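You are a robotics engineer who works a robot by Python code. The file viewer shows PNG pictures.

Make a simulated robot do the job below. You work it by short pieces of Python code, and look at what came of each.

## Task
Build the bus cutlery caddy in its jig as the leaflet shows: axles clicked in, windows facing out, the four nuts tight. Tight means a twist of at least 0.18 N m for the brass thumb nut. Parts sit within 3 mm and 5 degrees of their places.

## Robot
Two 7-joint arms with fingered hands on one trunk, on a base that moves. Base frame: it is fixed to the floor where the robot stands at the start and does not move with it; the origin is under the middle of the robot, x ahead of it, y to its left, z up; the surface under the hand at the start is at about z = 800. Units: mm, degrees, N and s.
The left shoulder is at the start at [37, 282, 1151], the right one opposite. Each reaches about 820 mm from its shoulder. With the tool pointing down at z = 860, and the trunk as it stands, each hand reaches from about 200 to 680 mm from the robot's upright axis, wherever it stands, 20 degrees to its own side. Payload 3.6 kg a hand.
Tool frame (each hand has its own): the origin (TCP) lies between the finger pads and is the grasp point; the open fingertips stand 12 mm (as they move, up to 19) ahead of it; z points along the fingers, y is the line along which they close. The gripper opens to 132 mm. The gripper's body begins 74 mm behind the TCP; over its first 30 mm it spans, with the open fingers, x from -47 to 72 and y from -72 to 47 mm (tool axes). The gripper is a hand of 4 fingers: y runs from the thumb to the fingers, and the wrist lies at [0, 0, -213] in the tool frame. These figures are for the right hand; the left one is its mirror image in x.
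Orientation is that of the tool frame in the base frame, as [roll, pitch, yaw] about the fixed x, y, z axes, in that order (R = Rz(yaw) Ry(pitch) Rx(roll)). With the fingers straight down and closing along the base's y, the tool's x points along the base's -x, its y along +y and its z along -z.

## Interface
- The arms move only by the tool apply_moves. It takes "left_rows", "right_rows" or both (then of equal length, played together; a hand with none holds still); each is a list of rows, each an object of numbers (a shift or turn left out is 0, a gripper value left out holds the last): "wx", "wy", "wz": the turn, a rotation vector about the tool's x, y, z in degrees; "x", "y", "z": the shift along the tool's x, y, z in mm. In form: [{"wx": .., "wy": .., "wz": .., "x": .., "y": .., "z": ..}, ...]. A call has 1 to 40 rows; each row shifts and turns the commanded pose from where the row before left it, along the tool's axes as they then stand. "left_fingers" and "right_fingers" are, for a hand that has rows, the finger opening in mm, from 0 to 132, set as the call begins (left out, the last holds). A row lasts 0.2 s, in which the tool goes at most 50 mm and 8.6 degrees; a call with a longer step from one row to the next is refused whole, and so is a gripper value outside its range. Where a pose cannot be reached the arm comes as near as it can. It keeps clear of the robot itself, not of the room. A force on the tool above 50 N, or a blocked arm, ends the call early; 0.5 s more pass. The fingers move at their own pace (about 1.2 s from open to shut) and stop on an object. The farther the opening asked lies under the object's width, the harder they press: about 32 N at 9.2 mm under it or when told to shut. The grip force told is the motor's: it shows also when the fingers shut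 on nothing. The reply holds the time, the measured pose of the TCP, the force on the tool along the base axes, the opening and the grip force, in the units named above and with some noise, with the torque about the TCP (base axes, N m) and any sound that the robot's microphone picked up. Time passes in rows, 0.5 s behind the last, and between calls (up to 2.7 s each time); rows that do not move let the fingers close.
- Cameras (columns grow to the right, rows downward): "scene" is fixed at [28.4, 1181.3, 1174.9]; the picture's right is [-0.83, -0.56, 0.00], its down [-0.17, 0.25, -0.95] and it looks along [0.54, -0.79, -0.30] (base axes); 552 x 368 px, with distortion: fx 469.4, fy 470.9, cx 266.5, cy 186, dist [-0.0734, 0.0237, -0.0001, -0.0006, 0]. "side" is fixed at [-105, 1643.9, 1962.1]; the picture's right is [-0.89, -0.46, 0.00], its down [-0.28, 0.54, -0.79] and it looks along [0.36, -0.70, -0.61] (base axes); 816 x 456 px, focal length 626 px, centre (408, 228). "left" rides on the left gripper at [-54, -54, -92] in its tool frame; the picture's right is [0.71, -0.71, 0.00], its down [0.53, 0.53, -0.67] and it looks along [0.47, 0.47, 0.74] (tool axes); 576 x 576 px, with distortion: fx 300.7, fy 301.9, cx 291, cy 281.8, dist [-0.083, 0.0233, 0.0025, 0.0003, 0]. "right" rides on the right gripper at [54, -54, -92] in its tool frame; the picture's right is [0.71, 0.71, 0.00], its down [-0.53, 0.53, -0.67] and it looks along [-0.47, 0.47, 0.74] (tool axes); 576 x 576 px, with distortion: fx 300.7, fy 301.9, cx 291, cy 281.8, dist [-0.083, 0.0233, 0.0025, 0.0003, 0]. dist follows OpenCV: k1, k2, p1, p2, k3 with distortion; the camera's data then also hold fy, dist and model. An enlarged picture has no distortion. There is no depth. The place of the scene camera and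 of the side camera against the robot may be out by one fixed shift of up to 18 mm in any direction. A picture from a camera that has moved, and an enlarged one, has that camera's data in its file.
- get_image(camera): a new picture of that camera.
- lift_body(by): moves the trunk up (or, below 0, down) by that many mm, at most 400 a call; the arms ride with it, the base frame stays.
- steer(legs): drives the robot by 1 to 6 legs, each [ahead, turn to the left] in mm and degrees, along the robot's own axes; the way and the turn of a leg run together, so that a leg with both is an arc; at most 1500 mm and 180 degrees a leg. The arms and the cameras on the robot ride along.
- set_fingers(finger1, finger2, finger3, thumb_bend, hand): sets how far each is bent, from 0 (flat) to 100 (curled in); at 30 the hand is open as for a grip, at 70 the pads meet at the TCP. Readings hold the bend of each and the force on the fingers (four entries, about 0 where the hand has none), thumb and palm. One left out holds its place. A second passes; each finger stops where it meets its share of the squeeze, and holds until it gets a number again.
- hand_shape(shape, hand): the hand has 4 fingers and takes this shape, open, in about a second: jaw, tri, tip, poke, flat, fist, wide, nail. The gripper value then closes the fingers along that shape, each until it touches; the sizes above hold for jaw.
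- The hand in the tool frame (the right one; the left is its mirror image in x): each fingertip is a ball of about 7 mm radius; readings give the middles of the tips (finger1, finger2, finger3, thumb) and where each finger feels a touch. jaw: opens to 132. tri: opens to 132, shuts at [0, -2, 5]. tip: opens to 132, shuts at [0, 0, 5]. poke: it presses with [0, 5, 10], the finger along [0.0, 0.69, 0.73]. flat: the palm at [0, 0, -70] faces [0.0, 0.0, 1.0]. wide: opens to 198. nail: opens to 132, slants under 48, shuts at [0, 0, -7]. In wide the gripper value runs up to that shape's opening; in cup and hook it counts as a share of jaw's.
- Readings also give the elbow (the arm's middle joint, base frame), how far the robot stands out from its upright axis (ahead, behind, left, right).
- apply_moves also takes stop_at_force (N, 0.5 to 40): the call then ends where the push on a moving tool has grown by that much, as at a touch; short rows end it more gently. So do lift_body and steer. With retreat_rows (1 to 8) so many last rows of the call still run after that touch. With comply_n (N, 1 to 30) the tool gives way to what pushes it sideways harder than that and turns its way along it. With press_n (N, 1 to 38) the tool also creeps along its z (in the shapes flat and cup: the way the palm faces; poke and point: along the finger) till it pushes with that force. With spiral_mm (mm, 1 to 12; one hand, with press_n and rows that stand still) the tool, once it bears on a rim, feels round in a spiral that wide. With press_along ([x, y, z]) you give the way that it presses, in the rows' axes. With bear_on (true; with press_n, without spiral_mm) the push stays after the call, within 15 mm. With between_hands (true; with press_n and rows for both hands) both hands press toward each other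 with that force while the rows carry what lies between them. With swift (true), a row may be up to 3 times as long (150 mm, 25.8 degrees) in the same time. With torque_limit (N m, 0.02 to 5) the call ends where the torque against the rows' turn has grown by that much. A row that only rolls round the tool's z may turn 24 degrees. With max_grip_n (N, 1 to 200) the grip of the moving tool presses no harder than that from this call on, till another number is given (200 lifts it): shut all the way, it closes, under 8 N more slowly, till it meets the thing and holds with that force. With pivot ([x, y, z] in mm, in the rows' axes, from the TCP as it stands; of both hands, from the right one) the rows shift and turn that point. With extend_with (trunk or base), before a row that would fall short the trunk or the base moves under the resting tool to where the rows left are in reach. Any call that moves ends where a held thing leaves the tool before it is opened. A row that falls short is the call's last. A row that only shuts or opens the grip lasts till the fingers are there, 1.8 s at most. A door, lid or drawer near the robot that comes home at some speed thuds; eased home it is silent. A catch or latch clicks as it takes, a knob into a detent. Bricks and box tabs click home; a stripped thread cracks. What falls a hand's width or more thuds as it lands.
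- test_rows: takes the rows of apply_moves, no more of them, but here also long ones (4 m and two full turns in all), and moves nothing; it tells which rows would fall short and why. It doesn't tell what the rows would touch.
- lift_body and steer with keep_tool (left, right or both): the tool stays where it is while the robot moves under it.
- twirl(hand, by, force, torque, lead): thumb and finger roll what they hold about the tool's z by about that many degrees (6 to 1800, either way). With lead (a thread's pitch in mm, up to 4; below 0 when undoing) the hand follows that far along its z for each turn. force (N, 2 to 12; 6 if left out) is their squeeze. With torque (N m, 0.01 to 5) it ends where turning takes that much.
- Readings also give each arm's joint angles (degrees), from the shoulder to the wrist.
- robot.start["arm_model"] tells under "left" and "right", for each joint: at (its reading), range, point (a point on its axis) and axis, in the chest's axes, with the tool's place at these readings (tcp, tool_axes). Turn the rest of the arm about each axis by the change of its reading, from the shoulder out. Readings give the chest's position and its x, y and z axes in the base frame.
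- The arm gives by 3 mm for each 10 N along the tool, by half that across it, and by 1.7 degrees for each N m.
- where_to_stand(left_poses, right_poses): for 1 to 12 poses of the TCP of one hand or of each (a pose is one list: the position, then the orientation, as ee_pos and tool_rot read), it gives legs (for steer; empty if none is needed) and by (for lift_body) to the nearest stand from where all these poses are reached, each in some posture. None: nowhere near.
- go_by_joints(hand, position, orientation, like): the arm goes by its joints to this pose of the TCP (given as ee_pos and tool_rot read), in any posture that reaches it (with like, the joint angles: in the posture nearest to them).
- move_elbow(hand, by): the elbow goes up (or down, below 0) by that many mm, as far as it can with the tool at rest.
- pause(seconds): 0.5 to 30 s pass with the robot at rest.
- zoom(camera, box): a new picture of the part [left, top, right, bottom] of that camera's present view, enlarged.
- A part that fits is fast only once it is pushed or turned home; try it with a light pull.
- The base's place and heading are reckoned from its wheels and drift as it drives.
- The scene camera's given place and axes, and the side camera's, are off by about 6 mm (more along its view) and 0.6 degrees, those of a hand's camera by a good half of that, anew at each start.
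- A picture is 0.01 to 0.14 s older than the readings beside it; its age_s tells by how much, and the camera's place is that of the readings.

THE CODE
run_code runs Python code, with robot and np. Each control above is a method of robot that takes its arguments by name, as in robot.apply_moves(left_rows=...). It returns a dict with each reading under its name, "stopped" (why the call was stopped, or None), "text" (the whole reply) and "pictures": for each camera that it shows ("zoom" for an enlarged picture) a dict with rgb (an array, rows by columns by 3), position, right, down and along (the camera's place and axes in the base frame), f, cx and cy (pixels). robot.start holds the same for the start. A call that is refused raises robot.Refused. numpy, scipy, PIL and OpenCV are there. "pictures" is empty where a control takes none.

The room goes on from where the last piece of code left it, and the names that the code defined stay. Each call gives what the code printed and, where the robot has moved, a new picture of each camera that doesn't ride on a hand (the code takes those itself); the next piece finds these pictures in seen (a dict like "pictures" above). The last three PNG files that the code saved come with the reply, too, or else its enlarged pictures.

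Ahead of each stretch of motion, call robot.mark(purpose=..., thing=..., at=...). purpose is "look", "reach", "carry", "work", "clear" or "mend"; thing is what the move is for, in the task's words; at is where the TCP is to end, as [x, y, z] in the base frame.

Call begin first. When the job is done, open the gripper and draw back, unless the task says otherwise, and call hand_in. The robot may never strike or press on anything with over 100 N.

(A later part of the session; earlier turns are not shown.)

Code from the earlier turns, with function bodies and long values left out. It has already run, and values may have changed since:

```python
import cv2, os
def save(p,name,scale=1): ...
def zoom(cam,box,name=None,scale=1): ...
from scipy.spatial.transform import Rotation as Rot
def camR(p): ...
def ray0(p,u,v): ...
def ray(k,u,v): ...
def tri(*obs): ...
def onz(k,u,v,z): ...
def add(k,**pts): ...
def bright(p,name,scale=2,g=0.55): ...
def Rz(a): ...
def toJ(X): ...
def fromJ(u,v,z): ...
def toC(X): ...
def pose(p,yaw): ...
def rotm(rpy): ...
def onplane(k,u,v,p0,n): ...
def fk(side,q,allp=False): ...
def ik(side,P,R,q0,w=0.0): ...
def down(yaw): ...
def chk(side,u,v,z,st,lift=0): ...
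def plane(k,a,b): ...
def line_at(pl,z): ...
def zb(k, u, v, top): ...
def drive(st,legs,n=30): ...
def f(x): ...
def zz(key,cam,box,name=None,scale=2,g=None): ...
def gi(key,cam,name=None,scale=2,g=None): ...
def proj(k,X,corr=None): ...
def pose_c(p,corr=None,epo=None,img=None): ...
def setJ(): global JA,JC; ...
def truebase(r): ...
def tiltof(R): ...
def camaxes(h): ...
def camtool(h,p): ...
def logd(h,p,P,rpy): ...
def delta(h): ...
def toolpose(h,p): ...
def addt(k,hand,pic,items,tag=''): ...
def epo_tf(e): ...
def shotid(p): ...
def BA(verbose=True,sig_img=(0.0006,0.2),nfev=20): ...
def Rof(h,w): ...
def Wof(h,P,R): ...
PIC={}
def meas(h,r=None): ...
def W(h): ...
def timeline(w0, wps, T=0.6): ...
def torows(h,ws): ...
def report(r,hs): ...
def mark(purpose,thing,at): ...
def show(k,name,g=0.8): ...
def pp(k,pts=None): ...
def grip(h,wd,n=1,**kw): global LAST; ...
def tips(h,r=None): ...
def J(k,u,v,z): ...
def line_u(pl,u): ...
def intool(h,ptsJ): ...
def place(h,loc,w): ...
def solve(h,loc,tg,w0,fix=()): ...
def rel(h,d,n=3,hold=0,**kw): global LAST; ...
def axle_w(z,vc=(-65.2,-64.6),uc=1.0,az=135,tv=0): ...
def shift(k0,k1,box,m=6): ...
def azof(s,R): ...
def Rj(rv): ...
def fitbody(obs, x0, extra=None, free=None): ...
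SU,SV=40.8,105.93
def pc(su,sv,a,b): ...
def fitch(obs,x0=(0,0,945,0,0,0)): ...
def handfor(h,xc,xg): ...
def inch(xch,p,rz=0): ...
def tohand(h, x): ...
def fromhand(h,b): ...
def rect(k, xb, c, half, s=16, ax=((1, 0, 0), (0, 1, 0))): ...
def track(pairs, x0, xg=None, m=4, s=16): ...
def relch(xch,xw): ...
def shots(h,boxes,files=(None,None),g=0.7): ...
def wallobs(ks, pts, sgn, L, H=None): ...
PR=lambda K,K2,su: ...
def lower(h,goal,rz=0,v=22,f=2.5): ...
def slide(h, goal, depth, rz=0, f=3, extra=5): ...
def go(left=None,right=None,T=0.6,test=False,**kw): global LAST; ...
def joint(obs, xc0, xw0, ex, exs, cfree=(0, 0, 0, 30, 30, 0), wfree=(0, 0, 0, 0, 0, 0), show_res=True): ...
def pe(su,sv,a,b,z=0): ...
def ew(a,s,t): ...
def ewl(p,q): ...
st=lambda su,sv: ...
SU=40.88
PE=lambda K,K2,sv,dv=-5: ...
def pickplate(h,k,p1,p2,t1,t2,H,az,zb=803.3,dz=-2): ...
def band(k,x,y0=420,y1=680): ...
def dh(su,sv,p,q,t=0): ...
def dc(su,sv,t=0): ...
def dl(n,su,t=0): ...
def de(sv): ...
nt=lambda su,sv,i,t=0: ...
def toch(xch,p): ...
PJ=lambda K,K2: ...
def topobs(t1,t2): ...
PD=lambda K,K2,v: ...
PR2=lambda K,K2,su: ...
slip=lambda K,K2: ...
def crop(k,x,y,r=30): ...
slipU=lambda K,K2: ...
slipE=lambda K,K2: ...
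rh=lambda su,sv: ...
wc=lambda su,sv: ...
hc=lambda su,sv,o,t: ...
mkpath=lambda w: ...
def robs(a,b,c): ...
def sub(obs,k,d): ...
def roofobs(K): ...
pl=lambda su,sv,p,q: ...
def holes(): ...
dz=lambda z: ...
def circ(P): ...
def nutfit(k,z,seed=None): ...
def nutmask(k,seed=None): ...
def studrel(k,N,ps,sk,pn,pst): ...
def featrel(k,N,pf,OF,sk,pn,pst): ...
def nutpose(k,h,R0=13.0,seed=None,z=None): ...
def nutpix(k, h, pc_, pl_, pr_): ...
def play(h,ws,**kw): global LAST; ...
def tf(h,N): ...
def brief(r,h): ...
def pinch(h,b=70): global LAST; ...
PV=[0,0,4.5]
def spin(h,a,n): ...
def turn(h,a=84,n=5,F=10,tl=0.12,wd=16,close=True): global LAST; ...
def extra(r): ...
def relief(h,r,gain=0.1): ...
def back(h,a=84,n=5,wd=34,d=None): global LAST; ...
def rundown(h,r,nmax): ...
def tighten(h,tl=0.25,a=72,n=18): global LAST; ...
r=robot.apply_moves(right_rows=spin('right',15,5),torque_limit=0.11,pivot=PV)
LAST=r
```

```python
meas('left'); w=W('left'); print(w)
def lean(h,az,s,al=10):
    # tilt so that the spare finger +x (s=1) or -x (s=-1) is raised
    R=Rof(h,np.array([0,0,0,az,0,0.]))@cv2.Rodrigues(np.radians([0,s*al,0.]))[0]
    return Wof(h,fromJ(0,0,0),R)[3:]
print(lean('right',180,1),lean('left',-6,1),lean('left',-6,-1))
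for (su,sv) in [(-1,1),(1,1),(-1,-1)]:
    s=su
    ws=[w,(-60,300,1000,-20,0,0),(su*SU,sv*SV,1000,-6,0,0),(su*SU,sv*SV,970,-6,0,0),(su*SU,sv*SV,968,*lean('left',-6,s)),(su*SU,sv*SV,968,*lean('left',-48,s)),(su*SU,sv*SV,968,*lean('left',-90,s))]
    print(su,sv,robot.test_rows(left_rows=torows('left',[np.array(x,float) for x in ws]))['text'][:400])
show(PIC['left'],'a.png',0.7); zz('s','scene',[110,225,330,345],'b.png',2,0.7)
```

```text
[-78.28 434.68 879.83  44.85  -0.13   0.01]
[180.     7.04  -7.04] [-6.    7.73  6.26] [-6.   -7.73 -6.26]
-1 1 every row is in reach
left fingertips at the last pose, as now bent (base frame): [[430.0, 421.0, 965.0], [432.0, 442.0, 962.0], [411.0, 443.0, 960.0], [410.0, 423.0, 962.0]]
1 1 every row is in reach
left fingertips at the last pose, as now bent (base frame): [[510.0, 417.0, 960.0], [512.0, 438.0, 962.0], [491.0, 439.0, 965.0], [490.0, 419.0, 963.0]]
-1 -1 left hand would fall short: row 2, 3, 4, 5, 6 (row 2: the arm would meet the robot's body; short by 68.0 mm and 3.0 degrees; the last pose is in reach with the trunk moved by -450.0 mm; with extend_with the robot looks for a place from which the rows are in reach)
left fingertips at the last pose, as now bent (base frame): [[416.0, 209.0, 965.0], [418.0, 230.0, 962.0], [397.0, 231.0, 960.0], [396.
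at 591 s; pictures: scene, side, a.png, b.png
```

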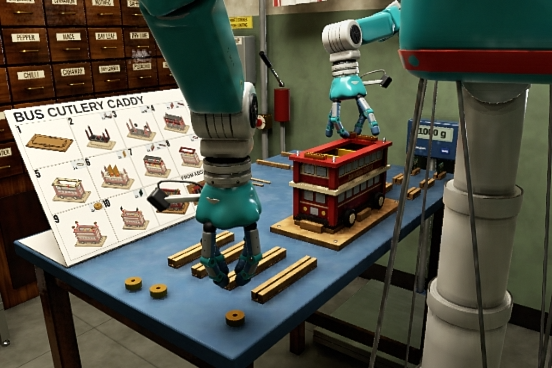

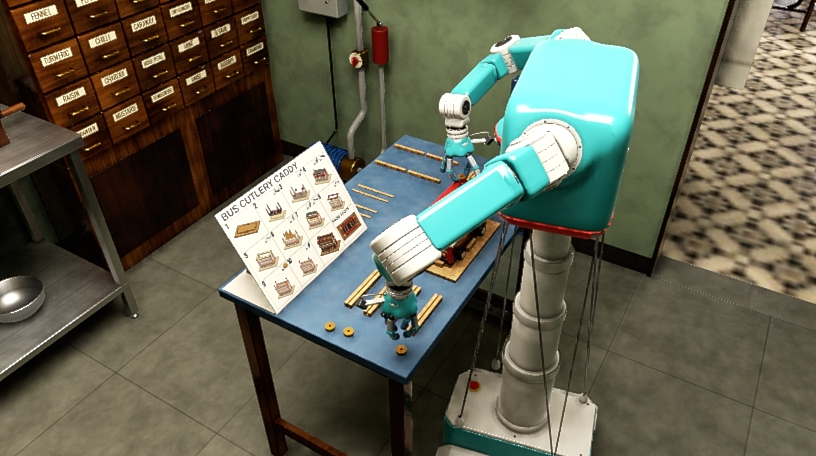

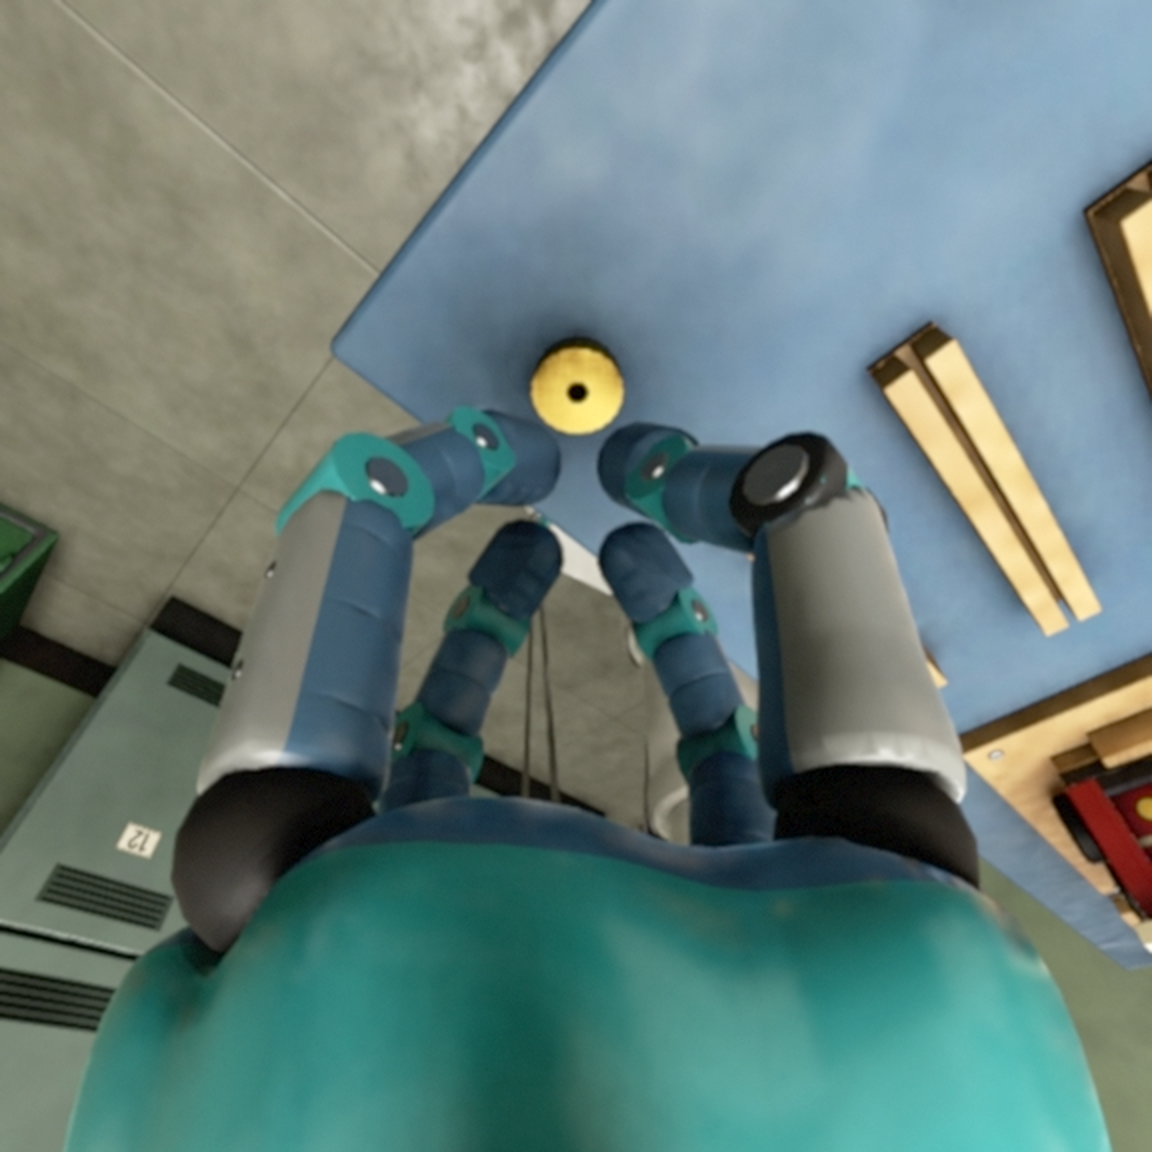

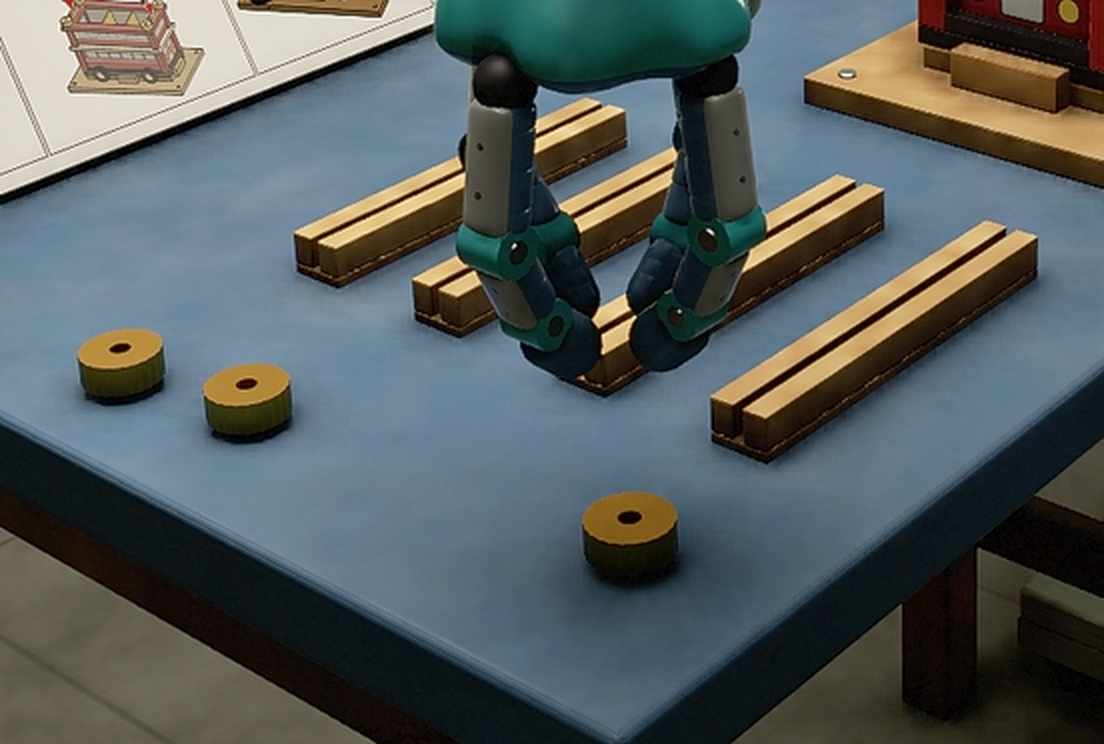

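```python
mark('clear','brass thumb nut',(42,-125,995))
r=grip('right',38,n=1)
w=W('right')
r=go(right=[((w[0],w[1],984,*w[3:]),45),((42,-135,998,203,0,0),90)],T=0.4)
r=robot.hand_shape(shape='jaw',hand='right')
r=robot.hand_shape(shape='tip',hand='left'); LAST=r; report(r,['left','right'])
pr=[((38,-220,992,195),220),((10,-385,925,184),220),((4.4,-428,875,180),120)]
pl_=[((-79.4,433.5,862,-35),100),((-79.4,433.5,848,-45),60)]
print(go(left=pl_,right=pr,test=True))
zz('s','scene',[320,100,400,160],'c.png',2,0.6)
```

```text
t 592.1 stopped None
right W[  41.73 -108.26  967.28  206.02    9.74   -3.36] err[  1.11  -1.29  -2.32 -57.98   9.74  -3.36] F[-0.43 -1.03  1.5 ] M[ 0.   -0.01  0.  ] w 40.3 g 0.1 q[ 47  55 -71 122  71 -79  15]
right joints allow a turn about the tool's z of: [170.0, -190.0]
tips [[96.5, 0.2, -8.8], [0.5, 27.7, 4.5], [-93.7, -0.5, -6.4], [0.0, -24.7, 4.9]] forces [0.1, 1.5, 0.1, 0.1, 0.0, 0.1] bend [6.0, 57.0, 7.0, 59.0] {'right_touch': [None, [-4.5, 26.8, 11.9], None, None]}
t 593.8 stopped None
right W[  41.62 -135.8   998.33  202.76    0.28    0.11] err[-0.38 -0.8   0.33 -0.24  0.28  0.11] F[-0.18 -0.31  0.2 ] M[-0.    0.01 -0.02] w 35.6 g 0.3 q[ 48  60 -71 134  63 -84  26]
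right joints allow a turn about the tool's z of: [160.0, -210.0]
t 595.6 stopped None
left W[-78.35 434.51 879.92  44.85  -0.13   0.  ] err[ 0.65  1.51 -0.08 -0.15 -0.13  0.  ] F[0.06 0.61 0.1 ] M[-0.    0.01  0.01] w 130.8 g 0.2 q[  55   70 -104  116 -126   49   61]
right W[  41.32 -135.7   998.46  202.78    0.34    0.12] err[-0.68 -0.7   0.46 -0.22  0.34  0.12] F[-0.44  0.57 -0.2 ] M[-0.01  0.02  0.01] w 131.2 g 0.0 q[ 48  60 -71 134  63 -84  26]
15 rows
every row is in reach
True
at 596 s; pictures: scene, side, c.png
```

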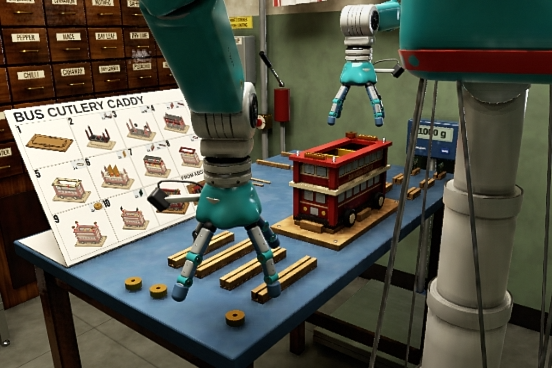

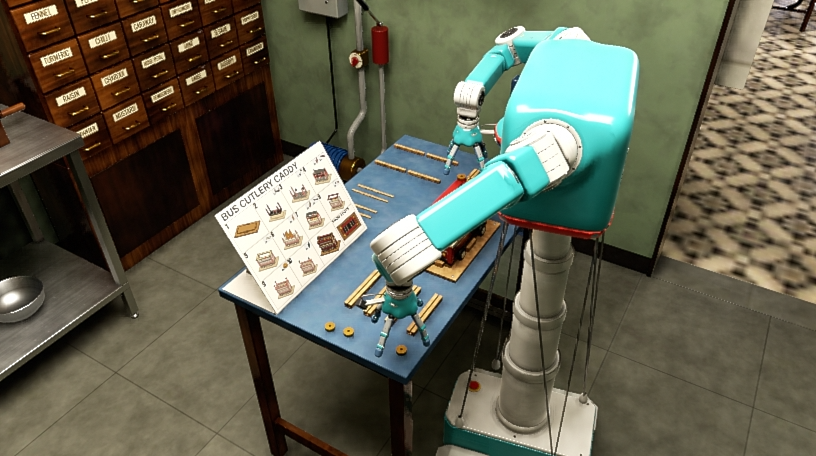

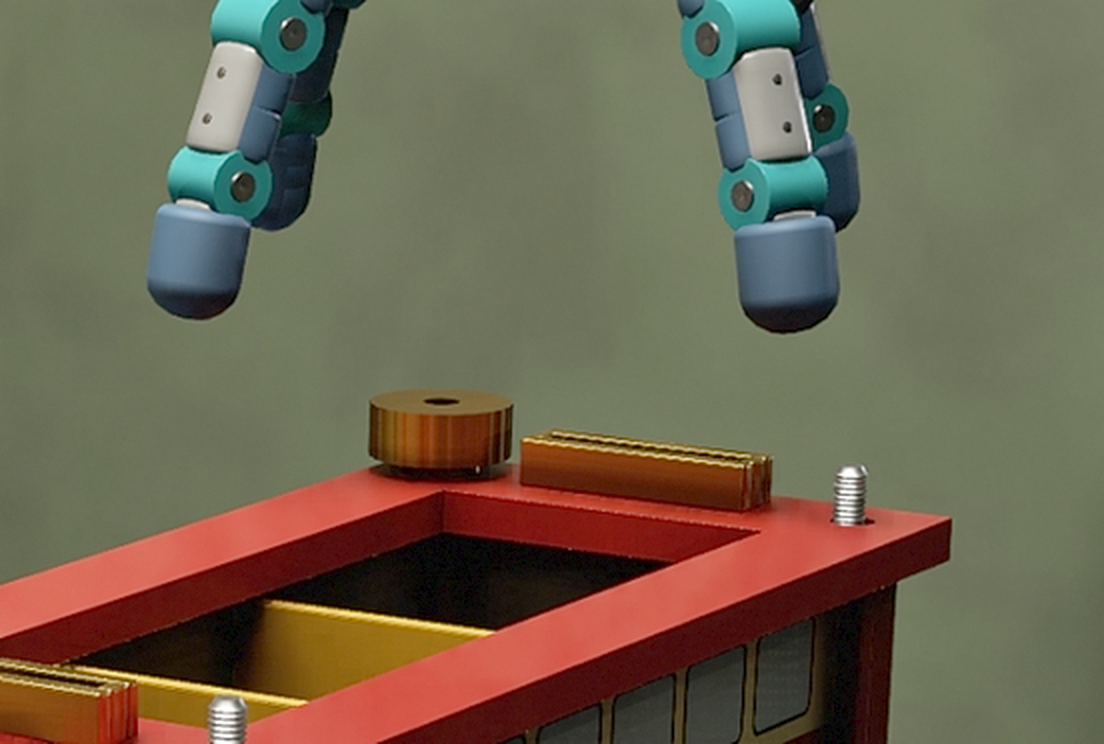

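```python
mark('reach','brass thumb nut',(-79.4,433.5,813))
r=go(left=pl_,right=pr,left_fingers=42,right_fingers=26); tips('left',r)
zz('n4','left',[200,150,376,326],'a.png',2,0.7); show(PIC['right'],'b.png',0.7)
w=W('left')
for (su,sv) in [(-1,-1)]:
    s=su
    ws=[w,(-60,300,1000,-20,0,0),(su*SU,sv*SV,1000,-6,0,0),(su*SU,sv*SV,970,-6,0,0),(su*SU,sv*SV,968,*lean('left',-6,s)),(su*SU,sv*SV,968,*lean('left',-48,s)),(su*SU,sv*SV,968,*lean('left',-90,s))]
    print(su,sv,robot.test_rows(left_rows=torows('left',[np.array(x,float) for x in ws]))['text'][:400])
```

```text
t 599.3 stopped None
left W[-78.57 433.5  847.19 -45.09   0.05   0.11] err[ 0.83  0.   -0.81 -0.09  0.05  0.11] F[-0.81  0.15  0.  ] M[0. 0. 0.] w 41.6 g 0.0 q[  67   60 -125  110 -130   36  -16]
right W[   4.31 -426.27  872.36  180.46   -0.16   -0.08] err[-0.09  1.73 -2.64  0.46 -0.16 -0.08] F[ 0.23 -0.39 -0.4 ] M[ 0.05 -0.04 -0.02] w 25.6 g 0.1 q[ 16  92 -76 113  59 -34   9]
left joints allow a turn about the tool's z of: [180.0, -270.0]
right joints allow a turn about the tool's z of: [170.0, -220.0]
tips [[-96.9, 0.0, -10.5], [0.0, 26.5, 5.4], [92.6, -0.3, -6.0], [-0.1, -27.9, 5.0]] forces [0.1, 0.0, 0.0, 0.1, 0.0, 0.0] bend [5.0, 57.0, 9.0, 57.0] {}
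-1 -1 left hand would fall short: row 2, 3, 4, 5, 6 (row 2: the arm would meet the robot's body; short by 72.0 mm and 3.0 degrees; the last pose is in reach with the trunk moved by -350.0 mm; with extend_with the robot looks for a place from which the rows are in reach)
left fingertips at the last pose, as now bent (base frame): [[468.0, 151.0, 994.0], [427.0, 239.0, 962.0], [346.0, 290.0, 957.0], [386.
at 599 s; pictures: scene, side, a.png, b.png
```

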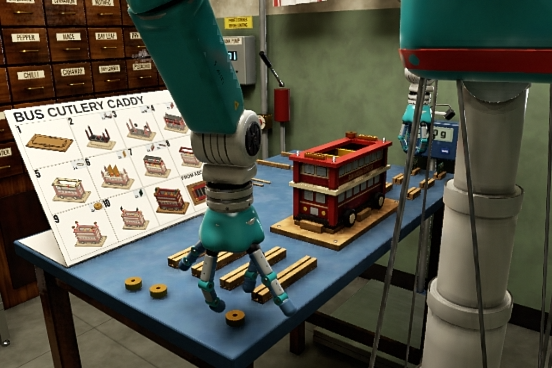

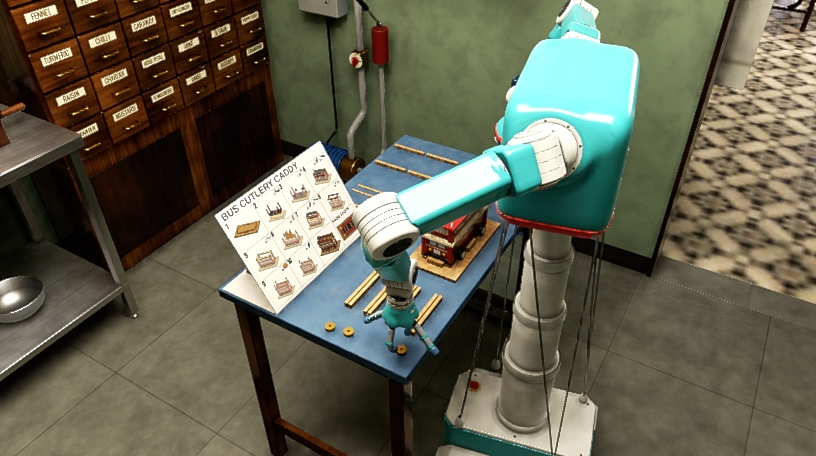

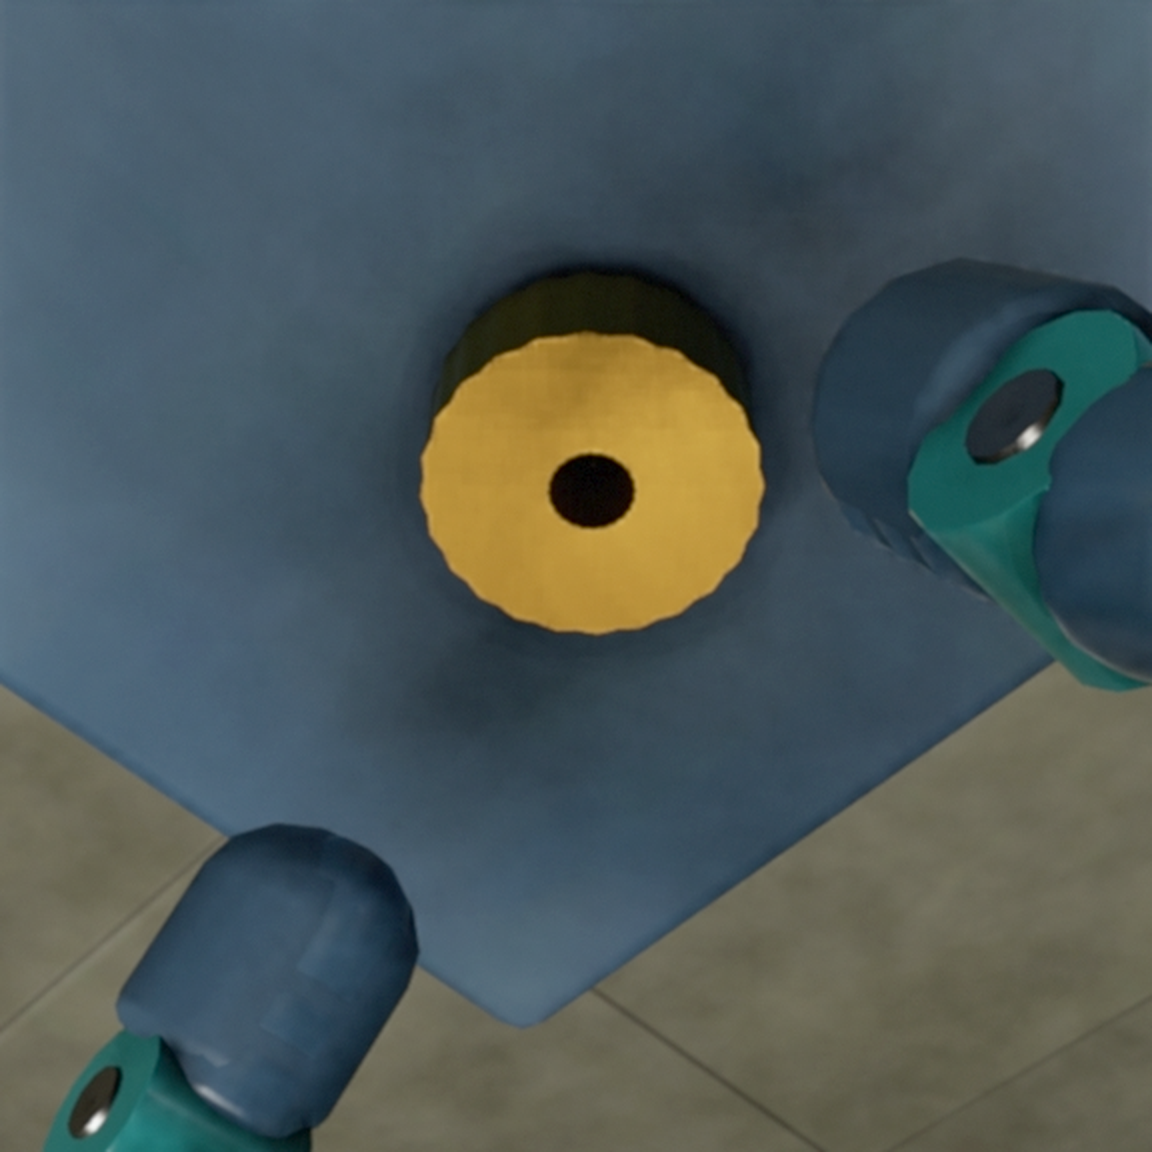

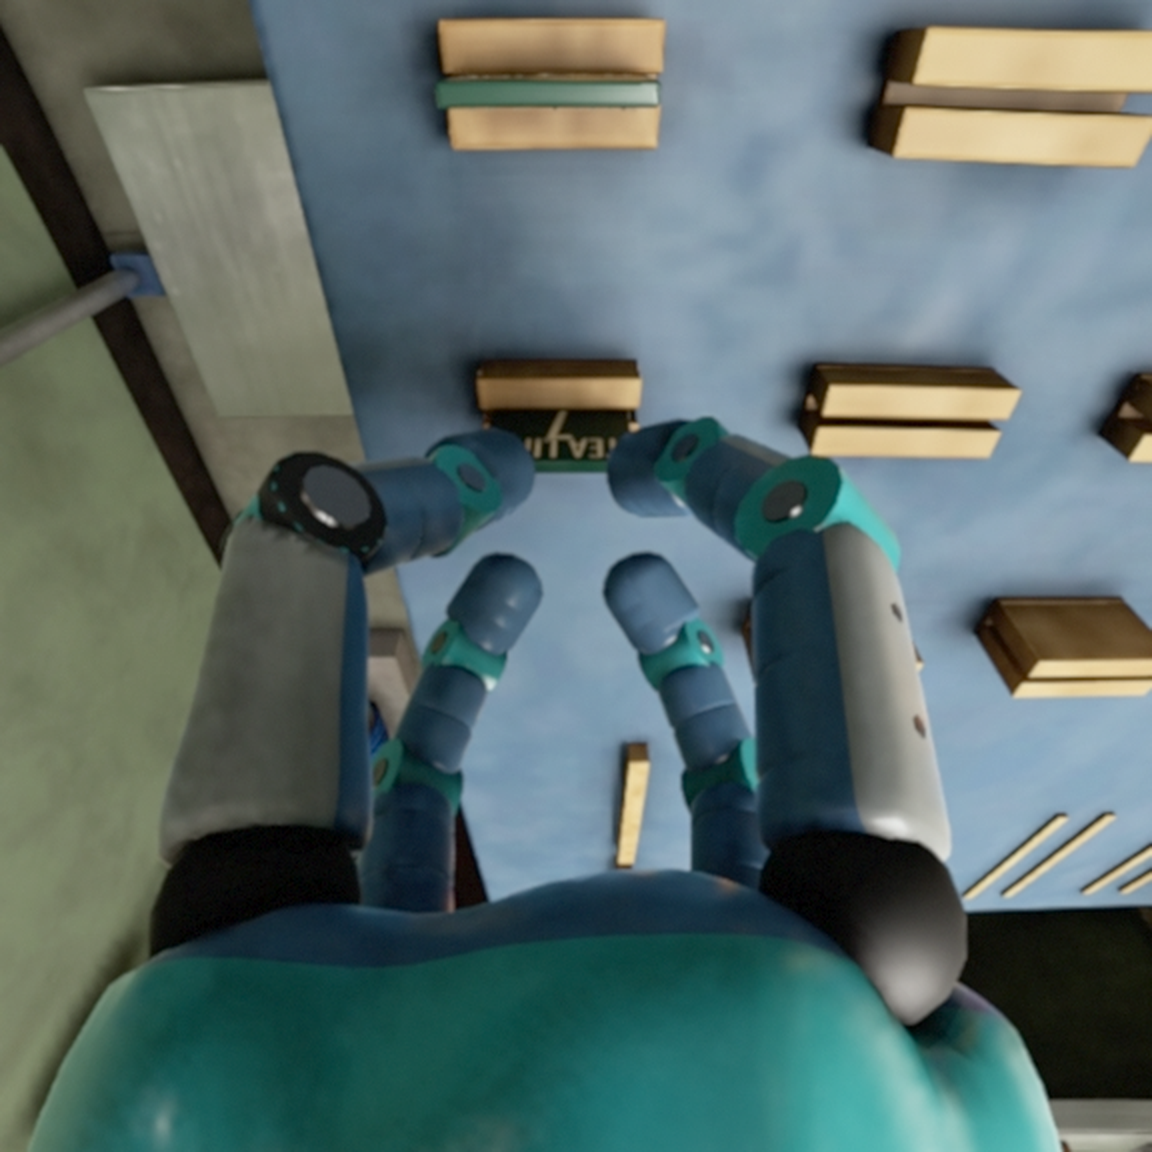

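```python
def T(h,ws,n=330):
    t=robot.test_rows(**{h+'_rows':torows(h,[np.array(x,float) for x in [W(h)]+ws])})['text']; print(t.split('\n')[0][:n]); return t
for v in (0,-30,-50,-70,-90,-106):
    print(v,end=' '); T('left',[(-20,300,1000,-20,0,0),(20,100,1000,-20,0,0),(20,v,1000,-6,0,0),(-41,v,990,-6,0,0),(-41,v,969,-6,0,0)])
print('right')
for az0 in (264,84,444):
    s=-1 if az0!=84 else 1
    pre=[(30,-250,990,(180+az0)/2,0,0),(30,-110,995,az0,0,0),(-41,-107,990,az0,0,0),(-41,-107,969,az0,0,0)]
    T('right',pre+[(-41,-107,969,*lean('right',az0-d,s)) for d in (0,42,84)])
def pose(h,w):
    w=np.array(w,float); return [*map(float,fromJ(*w[:3])),*map(float,Rot.from_matrix(Rof(h,w)).as_euler('xyz',degrees=True))]
P=[pose('left',x) for x in [(-41,-107,1000,-6,0,0),(-41,-107,969,-6,0,0)]+[(-41,-107,969,*lean('left',-6-d,-1)) for d in(0,42,84)]]
print(robot.where_to_stand(left_poses=P)['text'])
print(toJ(np.array([167.7,376.6,0])))
```

```text
0 every row is in reach
-30 every row is in reach
-50 left hand would fall short: row 3, 4, 5 (row 3: the arm would meet the robot's body; short by 24.0 mm and 2.0 degrees; the last pose is in reach with the trunk moved by -450.0 mm; with extend_with the robot looks for a place from which the rows are in reach)
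-70 left hand would fall short: row 3, 4, 5 (row 3: the arm would meet the robot's body; short by 42.0 mm and 3.0 degrees; the last pose is in reach with the trunk moved by -450.0 mm; with extend_with the robot looks for a place from which the rows are in reach)
-90 left hand would fall short: row 3, 4, 5 (row 3: the arm would meet the robot's body; short by 62.0 mm and 5.0 degrees; the last pose is in reach with the trunk moved by -450.0 mm; with extend_with the robot looks for a place from which the rows are in reach)
-106 left hand would fall short: row 3, 4, 5 (row 3: the arm would meet the robot's body; short by 78.0 mm and 6.0 degrees; no clear posture reaches the last pose from here; it does with the tool turned by [-24.0, -17.0, 0.0] degrees about the base axes; with extend_with the robot looks for a place from which the rows are in reach)
right
every row is in reach
right hand would fall short: row 7 (row 7: joint 4, 6, 7 at its end (1 is at the shoulder); short by 2.0 mm and 43.0 degrees; another posture of the arm reaches the last pose; with extend_with the robot looks for a place from which the rows are in reach)
every row is in reach
legs: [[0.0, -90.0], [150.0, 0.0], [0.0, 90.0]]
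by: 0.0
[-288.39   34.06    0.  ]
at 599 s; pictures: scene, side
```

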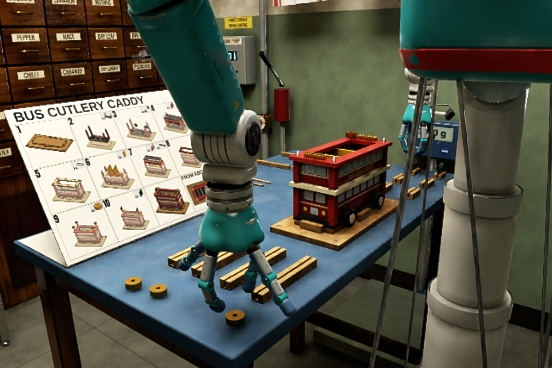

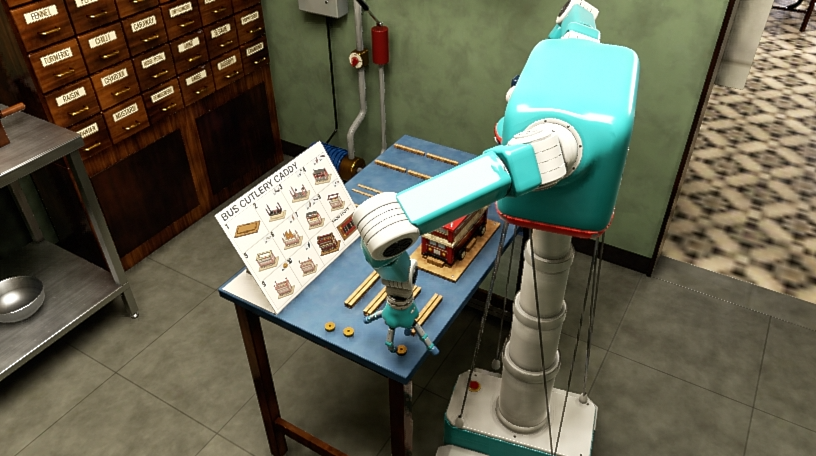

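```python
N=nutpose('n4','left',seed=(592,580))
o=nutfit('n4',812.3,seed=(592,580))
c=(o[0][:2]+N[:2])/2; wp=(c[0],c[1],(N[2]+812.3)/2+2.0,-45,0,0); print(wp)
r=go(left=[(wp,45)],T=0.4)
zz('n4b','left',[200,170,376,346],'a.png',2,0.7)
```

```text
nut top [-79.22 435.06 811.93] e 0.08 from TCP [ -0.65   1.56 -35.26]
n4 812.3 [-79.07 434.91  12.96] 0.08
n4 812.3 [-79.08 434.94   3.31] 0.03
(np.float64(-79.14665207654672), np.float64(434.9863567846809), np.float64(814.1151287253065), -45, 0, 0)
t 600.7 stopped None
left W[-80.13 433.81 814.02 -45.15   0.18  -0.01] err[-0.98 -1.17 -0.09 -0.15  0.18 -0.01] F[-0.07  1.1   0.2 ] M[0.01 0.01 0.01] w 41.6 g 0.0 q[  63   56 -125  104 -131   33  -15]
left joints allow a turn about the tool's z of: [180.0, -260.0]
at 601 s; pictures: scene, side, a.png
```

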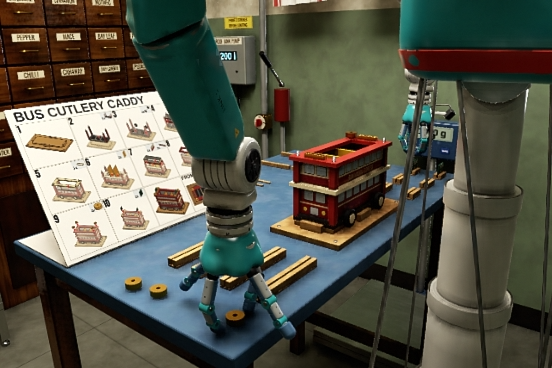

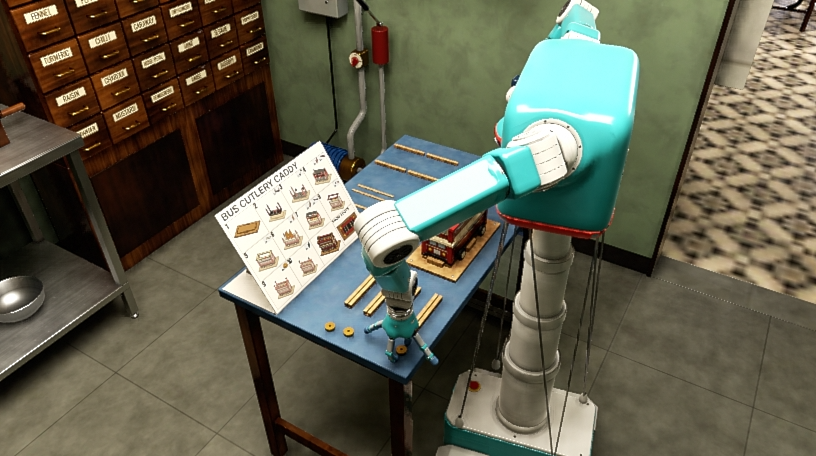

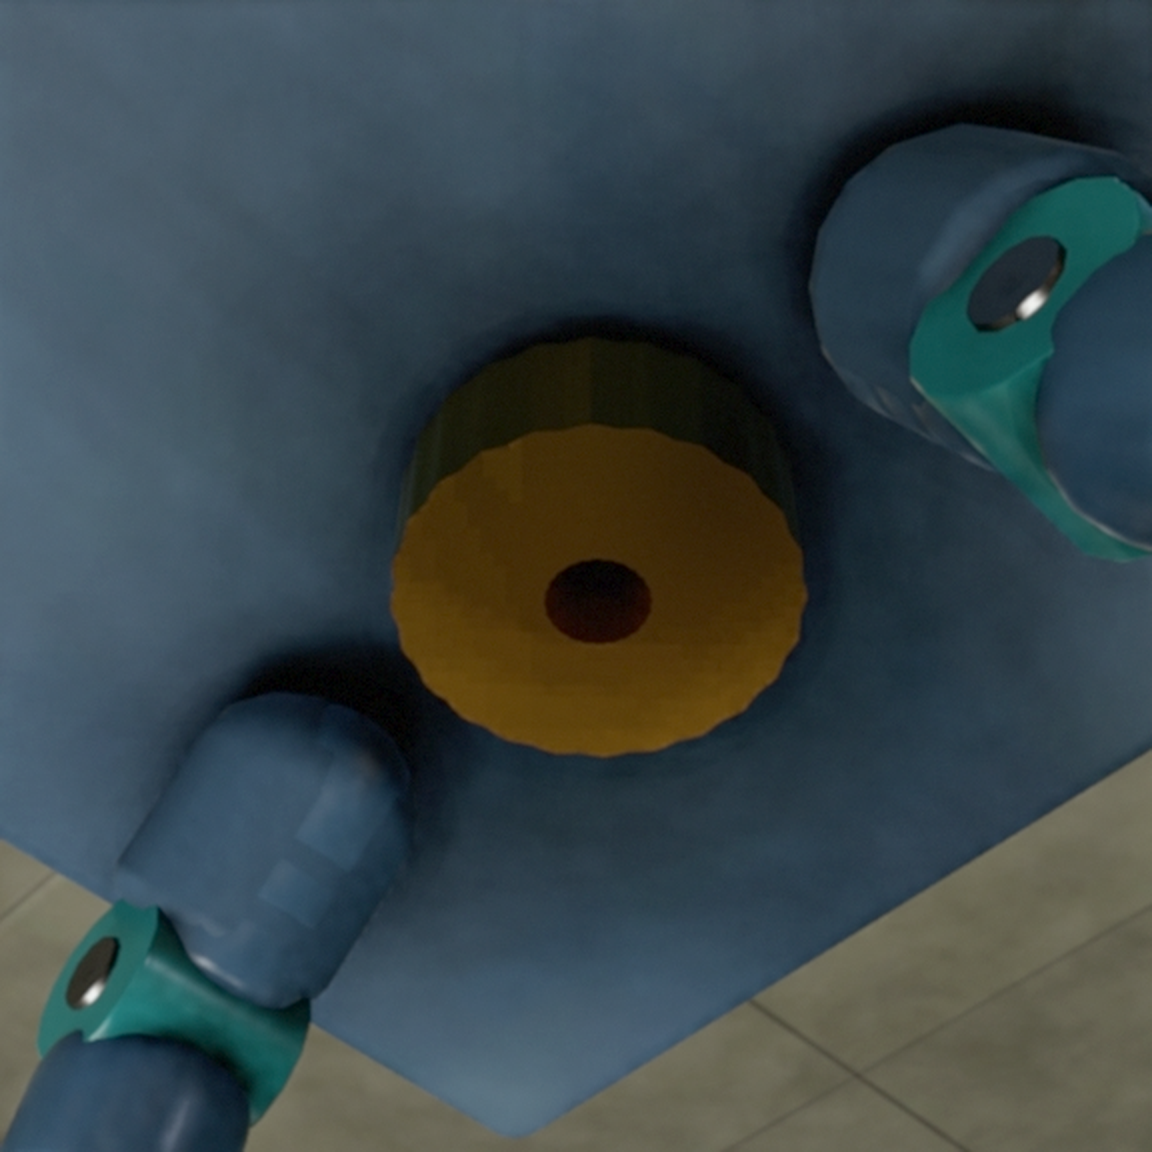

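```python
N=nutpix('n4b','left',(598,601),(390,595),(808,597)); print(tf('left',N))
r=grip('left',0,n=1,max_grip_n=10)
w=W('left')
mark('carry','brass thumb nut',(-41.3,104.2,971))
path=[((w[0],w[1],850,-45),90),((-62,340,965,-32),200),((-46,215,1004,-17),200),((-41.3,104.2,999,-6),140)]
r=go(left=path); tips('left',r)
zz('nd','left',[200,160,376,336],'a.png',2,0.7); zz('s','scene',[305,108,365,168],'c.png',2,0.6)
```

```text
nut top [-79.66 433.54 811.85] from TCP [ 0.47 -0.27 -2.18]
[-0.47 -0.27  2.17]
t 602.0 stopped None
left W[-79.96 434.24 814.34 -45.06   0.     0.  ] err[-0.81 -0.74  0.22 -0.06  0.    0.  ] F[-0.3  -0.02 -0.4 ] M[-0.03  0.03  0.01] w 22.4 g 9.9 q[  63   56 -125  104 -131   33  -15]
left joints allow a turn about the tool's z of: [180.0, -260.0]
tips [[-92.3, 0.4, -7.4], [-0.1, 17.1, 3.7], [90.6, 0.2, -4.9], [0.0, -17.0, 5.1]] forces [0.1, 7.9, 0.0, 0.0, 7.9, 0.0] bend [9.0, 64.0, 11.0, 63.0] {'left_touch': [None, [1.0, 13.2, 4.9], None, [-0.2, -12.9, 4.7]]}
t 605.6 stopped None
left W[-40.96 103.68 997.78  -6.06  -0.13  -0.15] err[ 0.34 -0.52 -1.22 -0.06 -0.13 -0.15] F[-0.57 -0.54 -0.7 ] M[0.01 0.   0.  ] w 22.4 g 9.8 q[  82   19  -96  116 -107   73   52]
left joints allow a turn about the tool's z of: [230.0, -140.0]
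tips [[-74.6, 0.1, 3.9], [-0.1, 17.1, 3.7], [83.7, -0.3, 1.8], [-0.2, -15.5, 5.3]] forces [0.0, 8.3, 0.0, 0.0, 8.3, 0.0] bend [28.0, 64.0, 19.0, 63.0] {'left_touch': [None, [1.4, 12.9, 5.2], None, [-1.4, -12.3, 4.6]]}
at 606 s; pictures: scene, side, a.png, c.png
```

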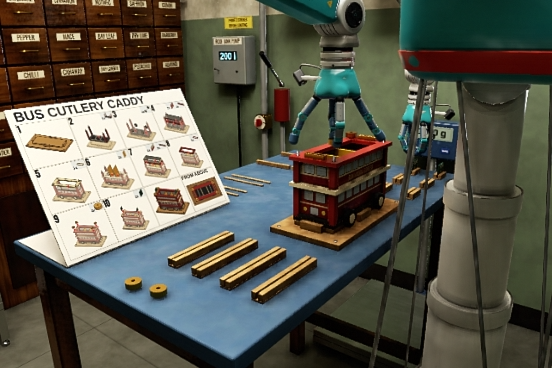

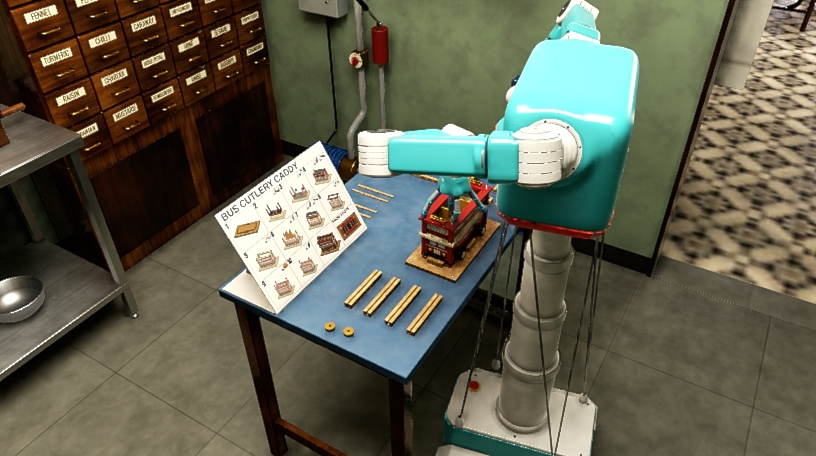

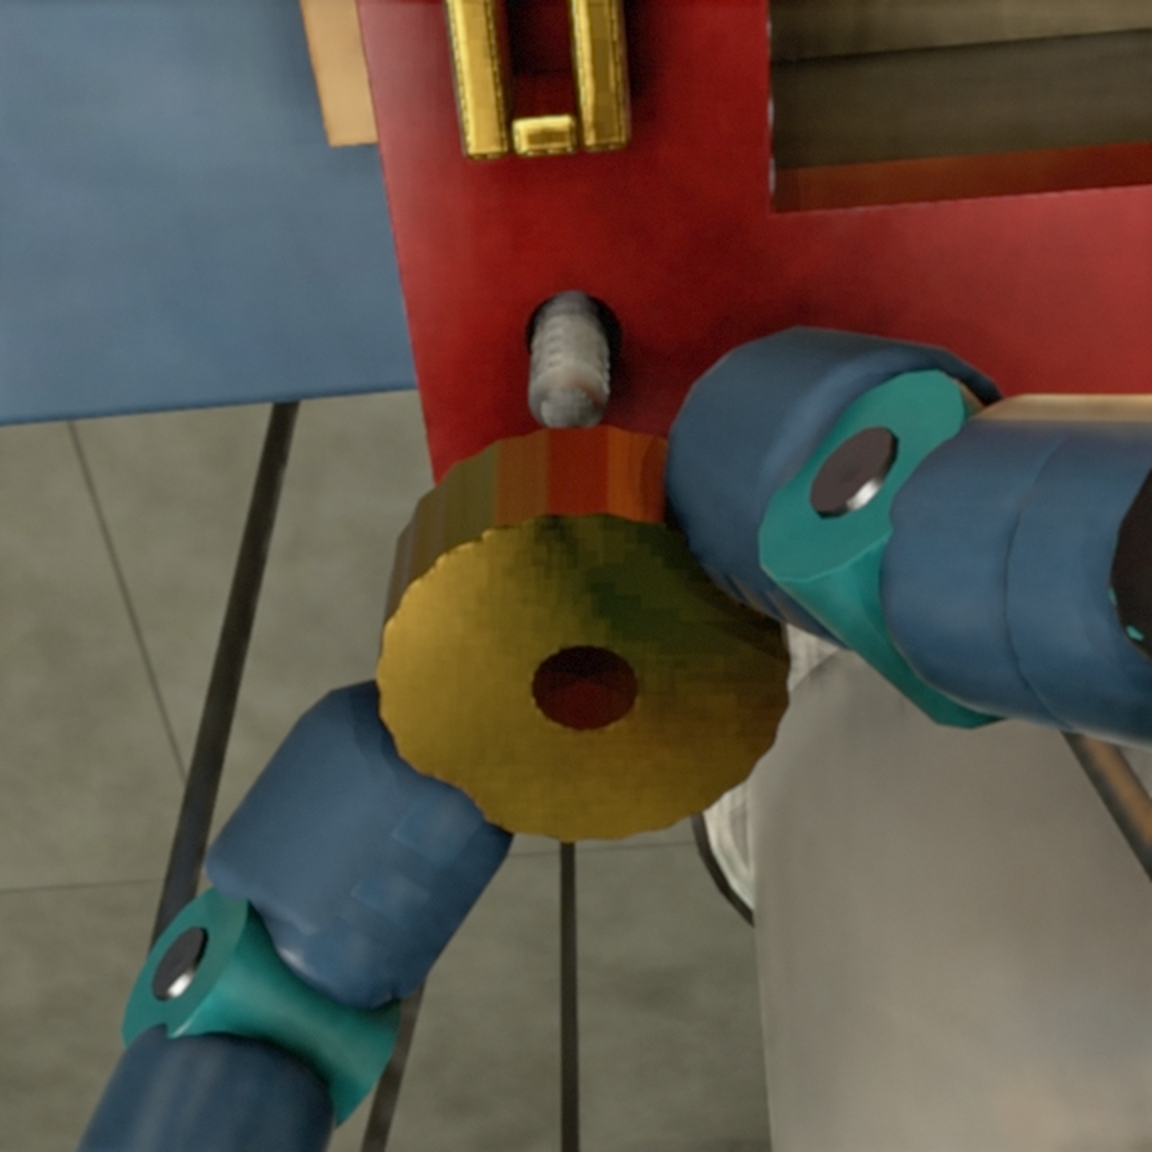

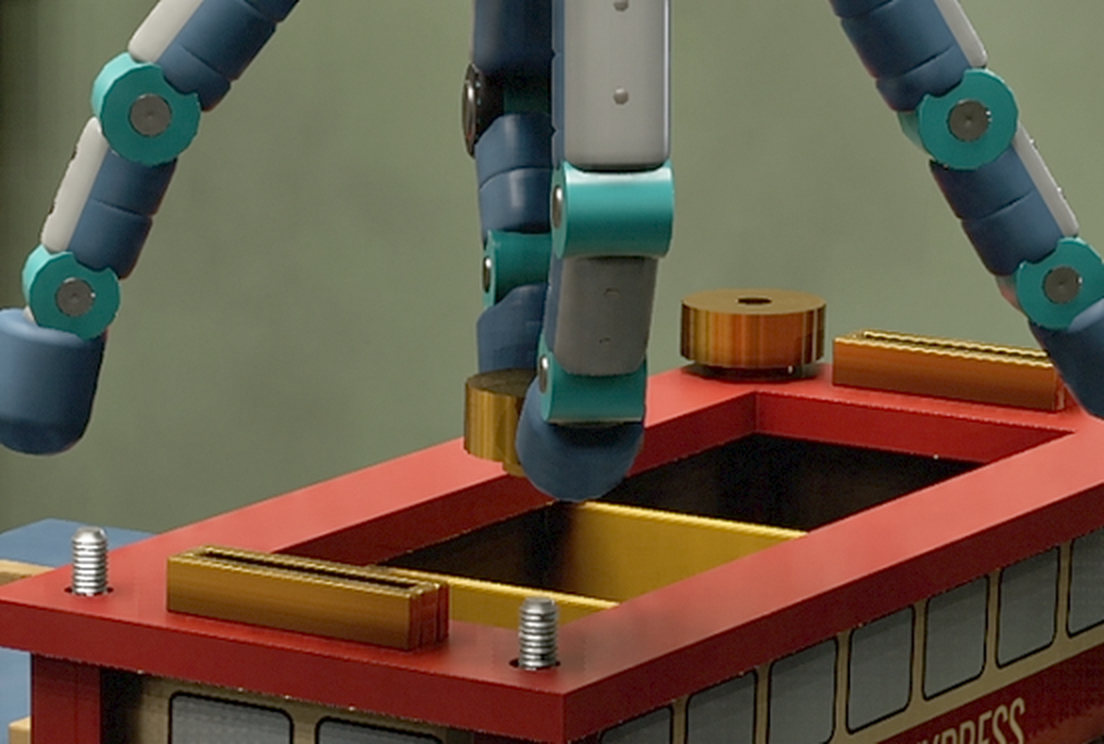

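```python
zz('ne','left',[255,195,315,255],'a.png',2,0.7); zz('s2','scene',[320,133,350,163],'c.png',2,0.6)
```

```text
at 606 s; pictures: a.png, c.png
```

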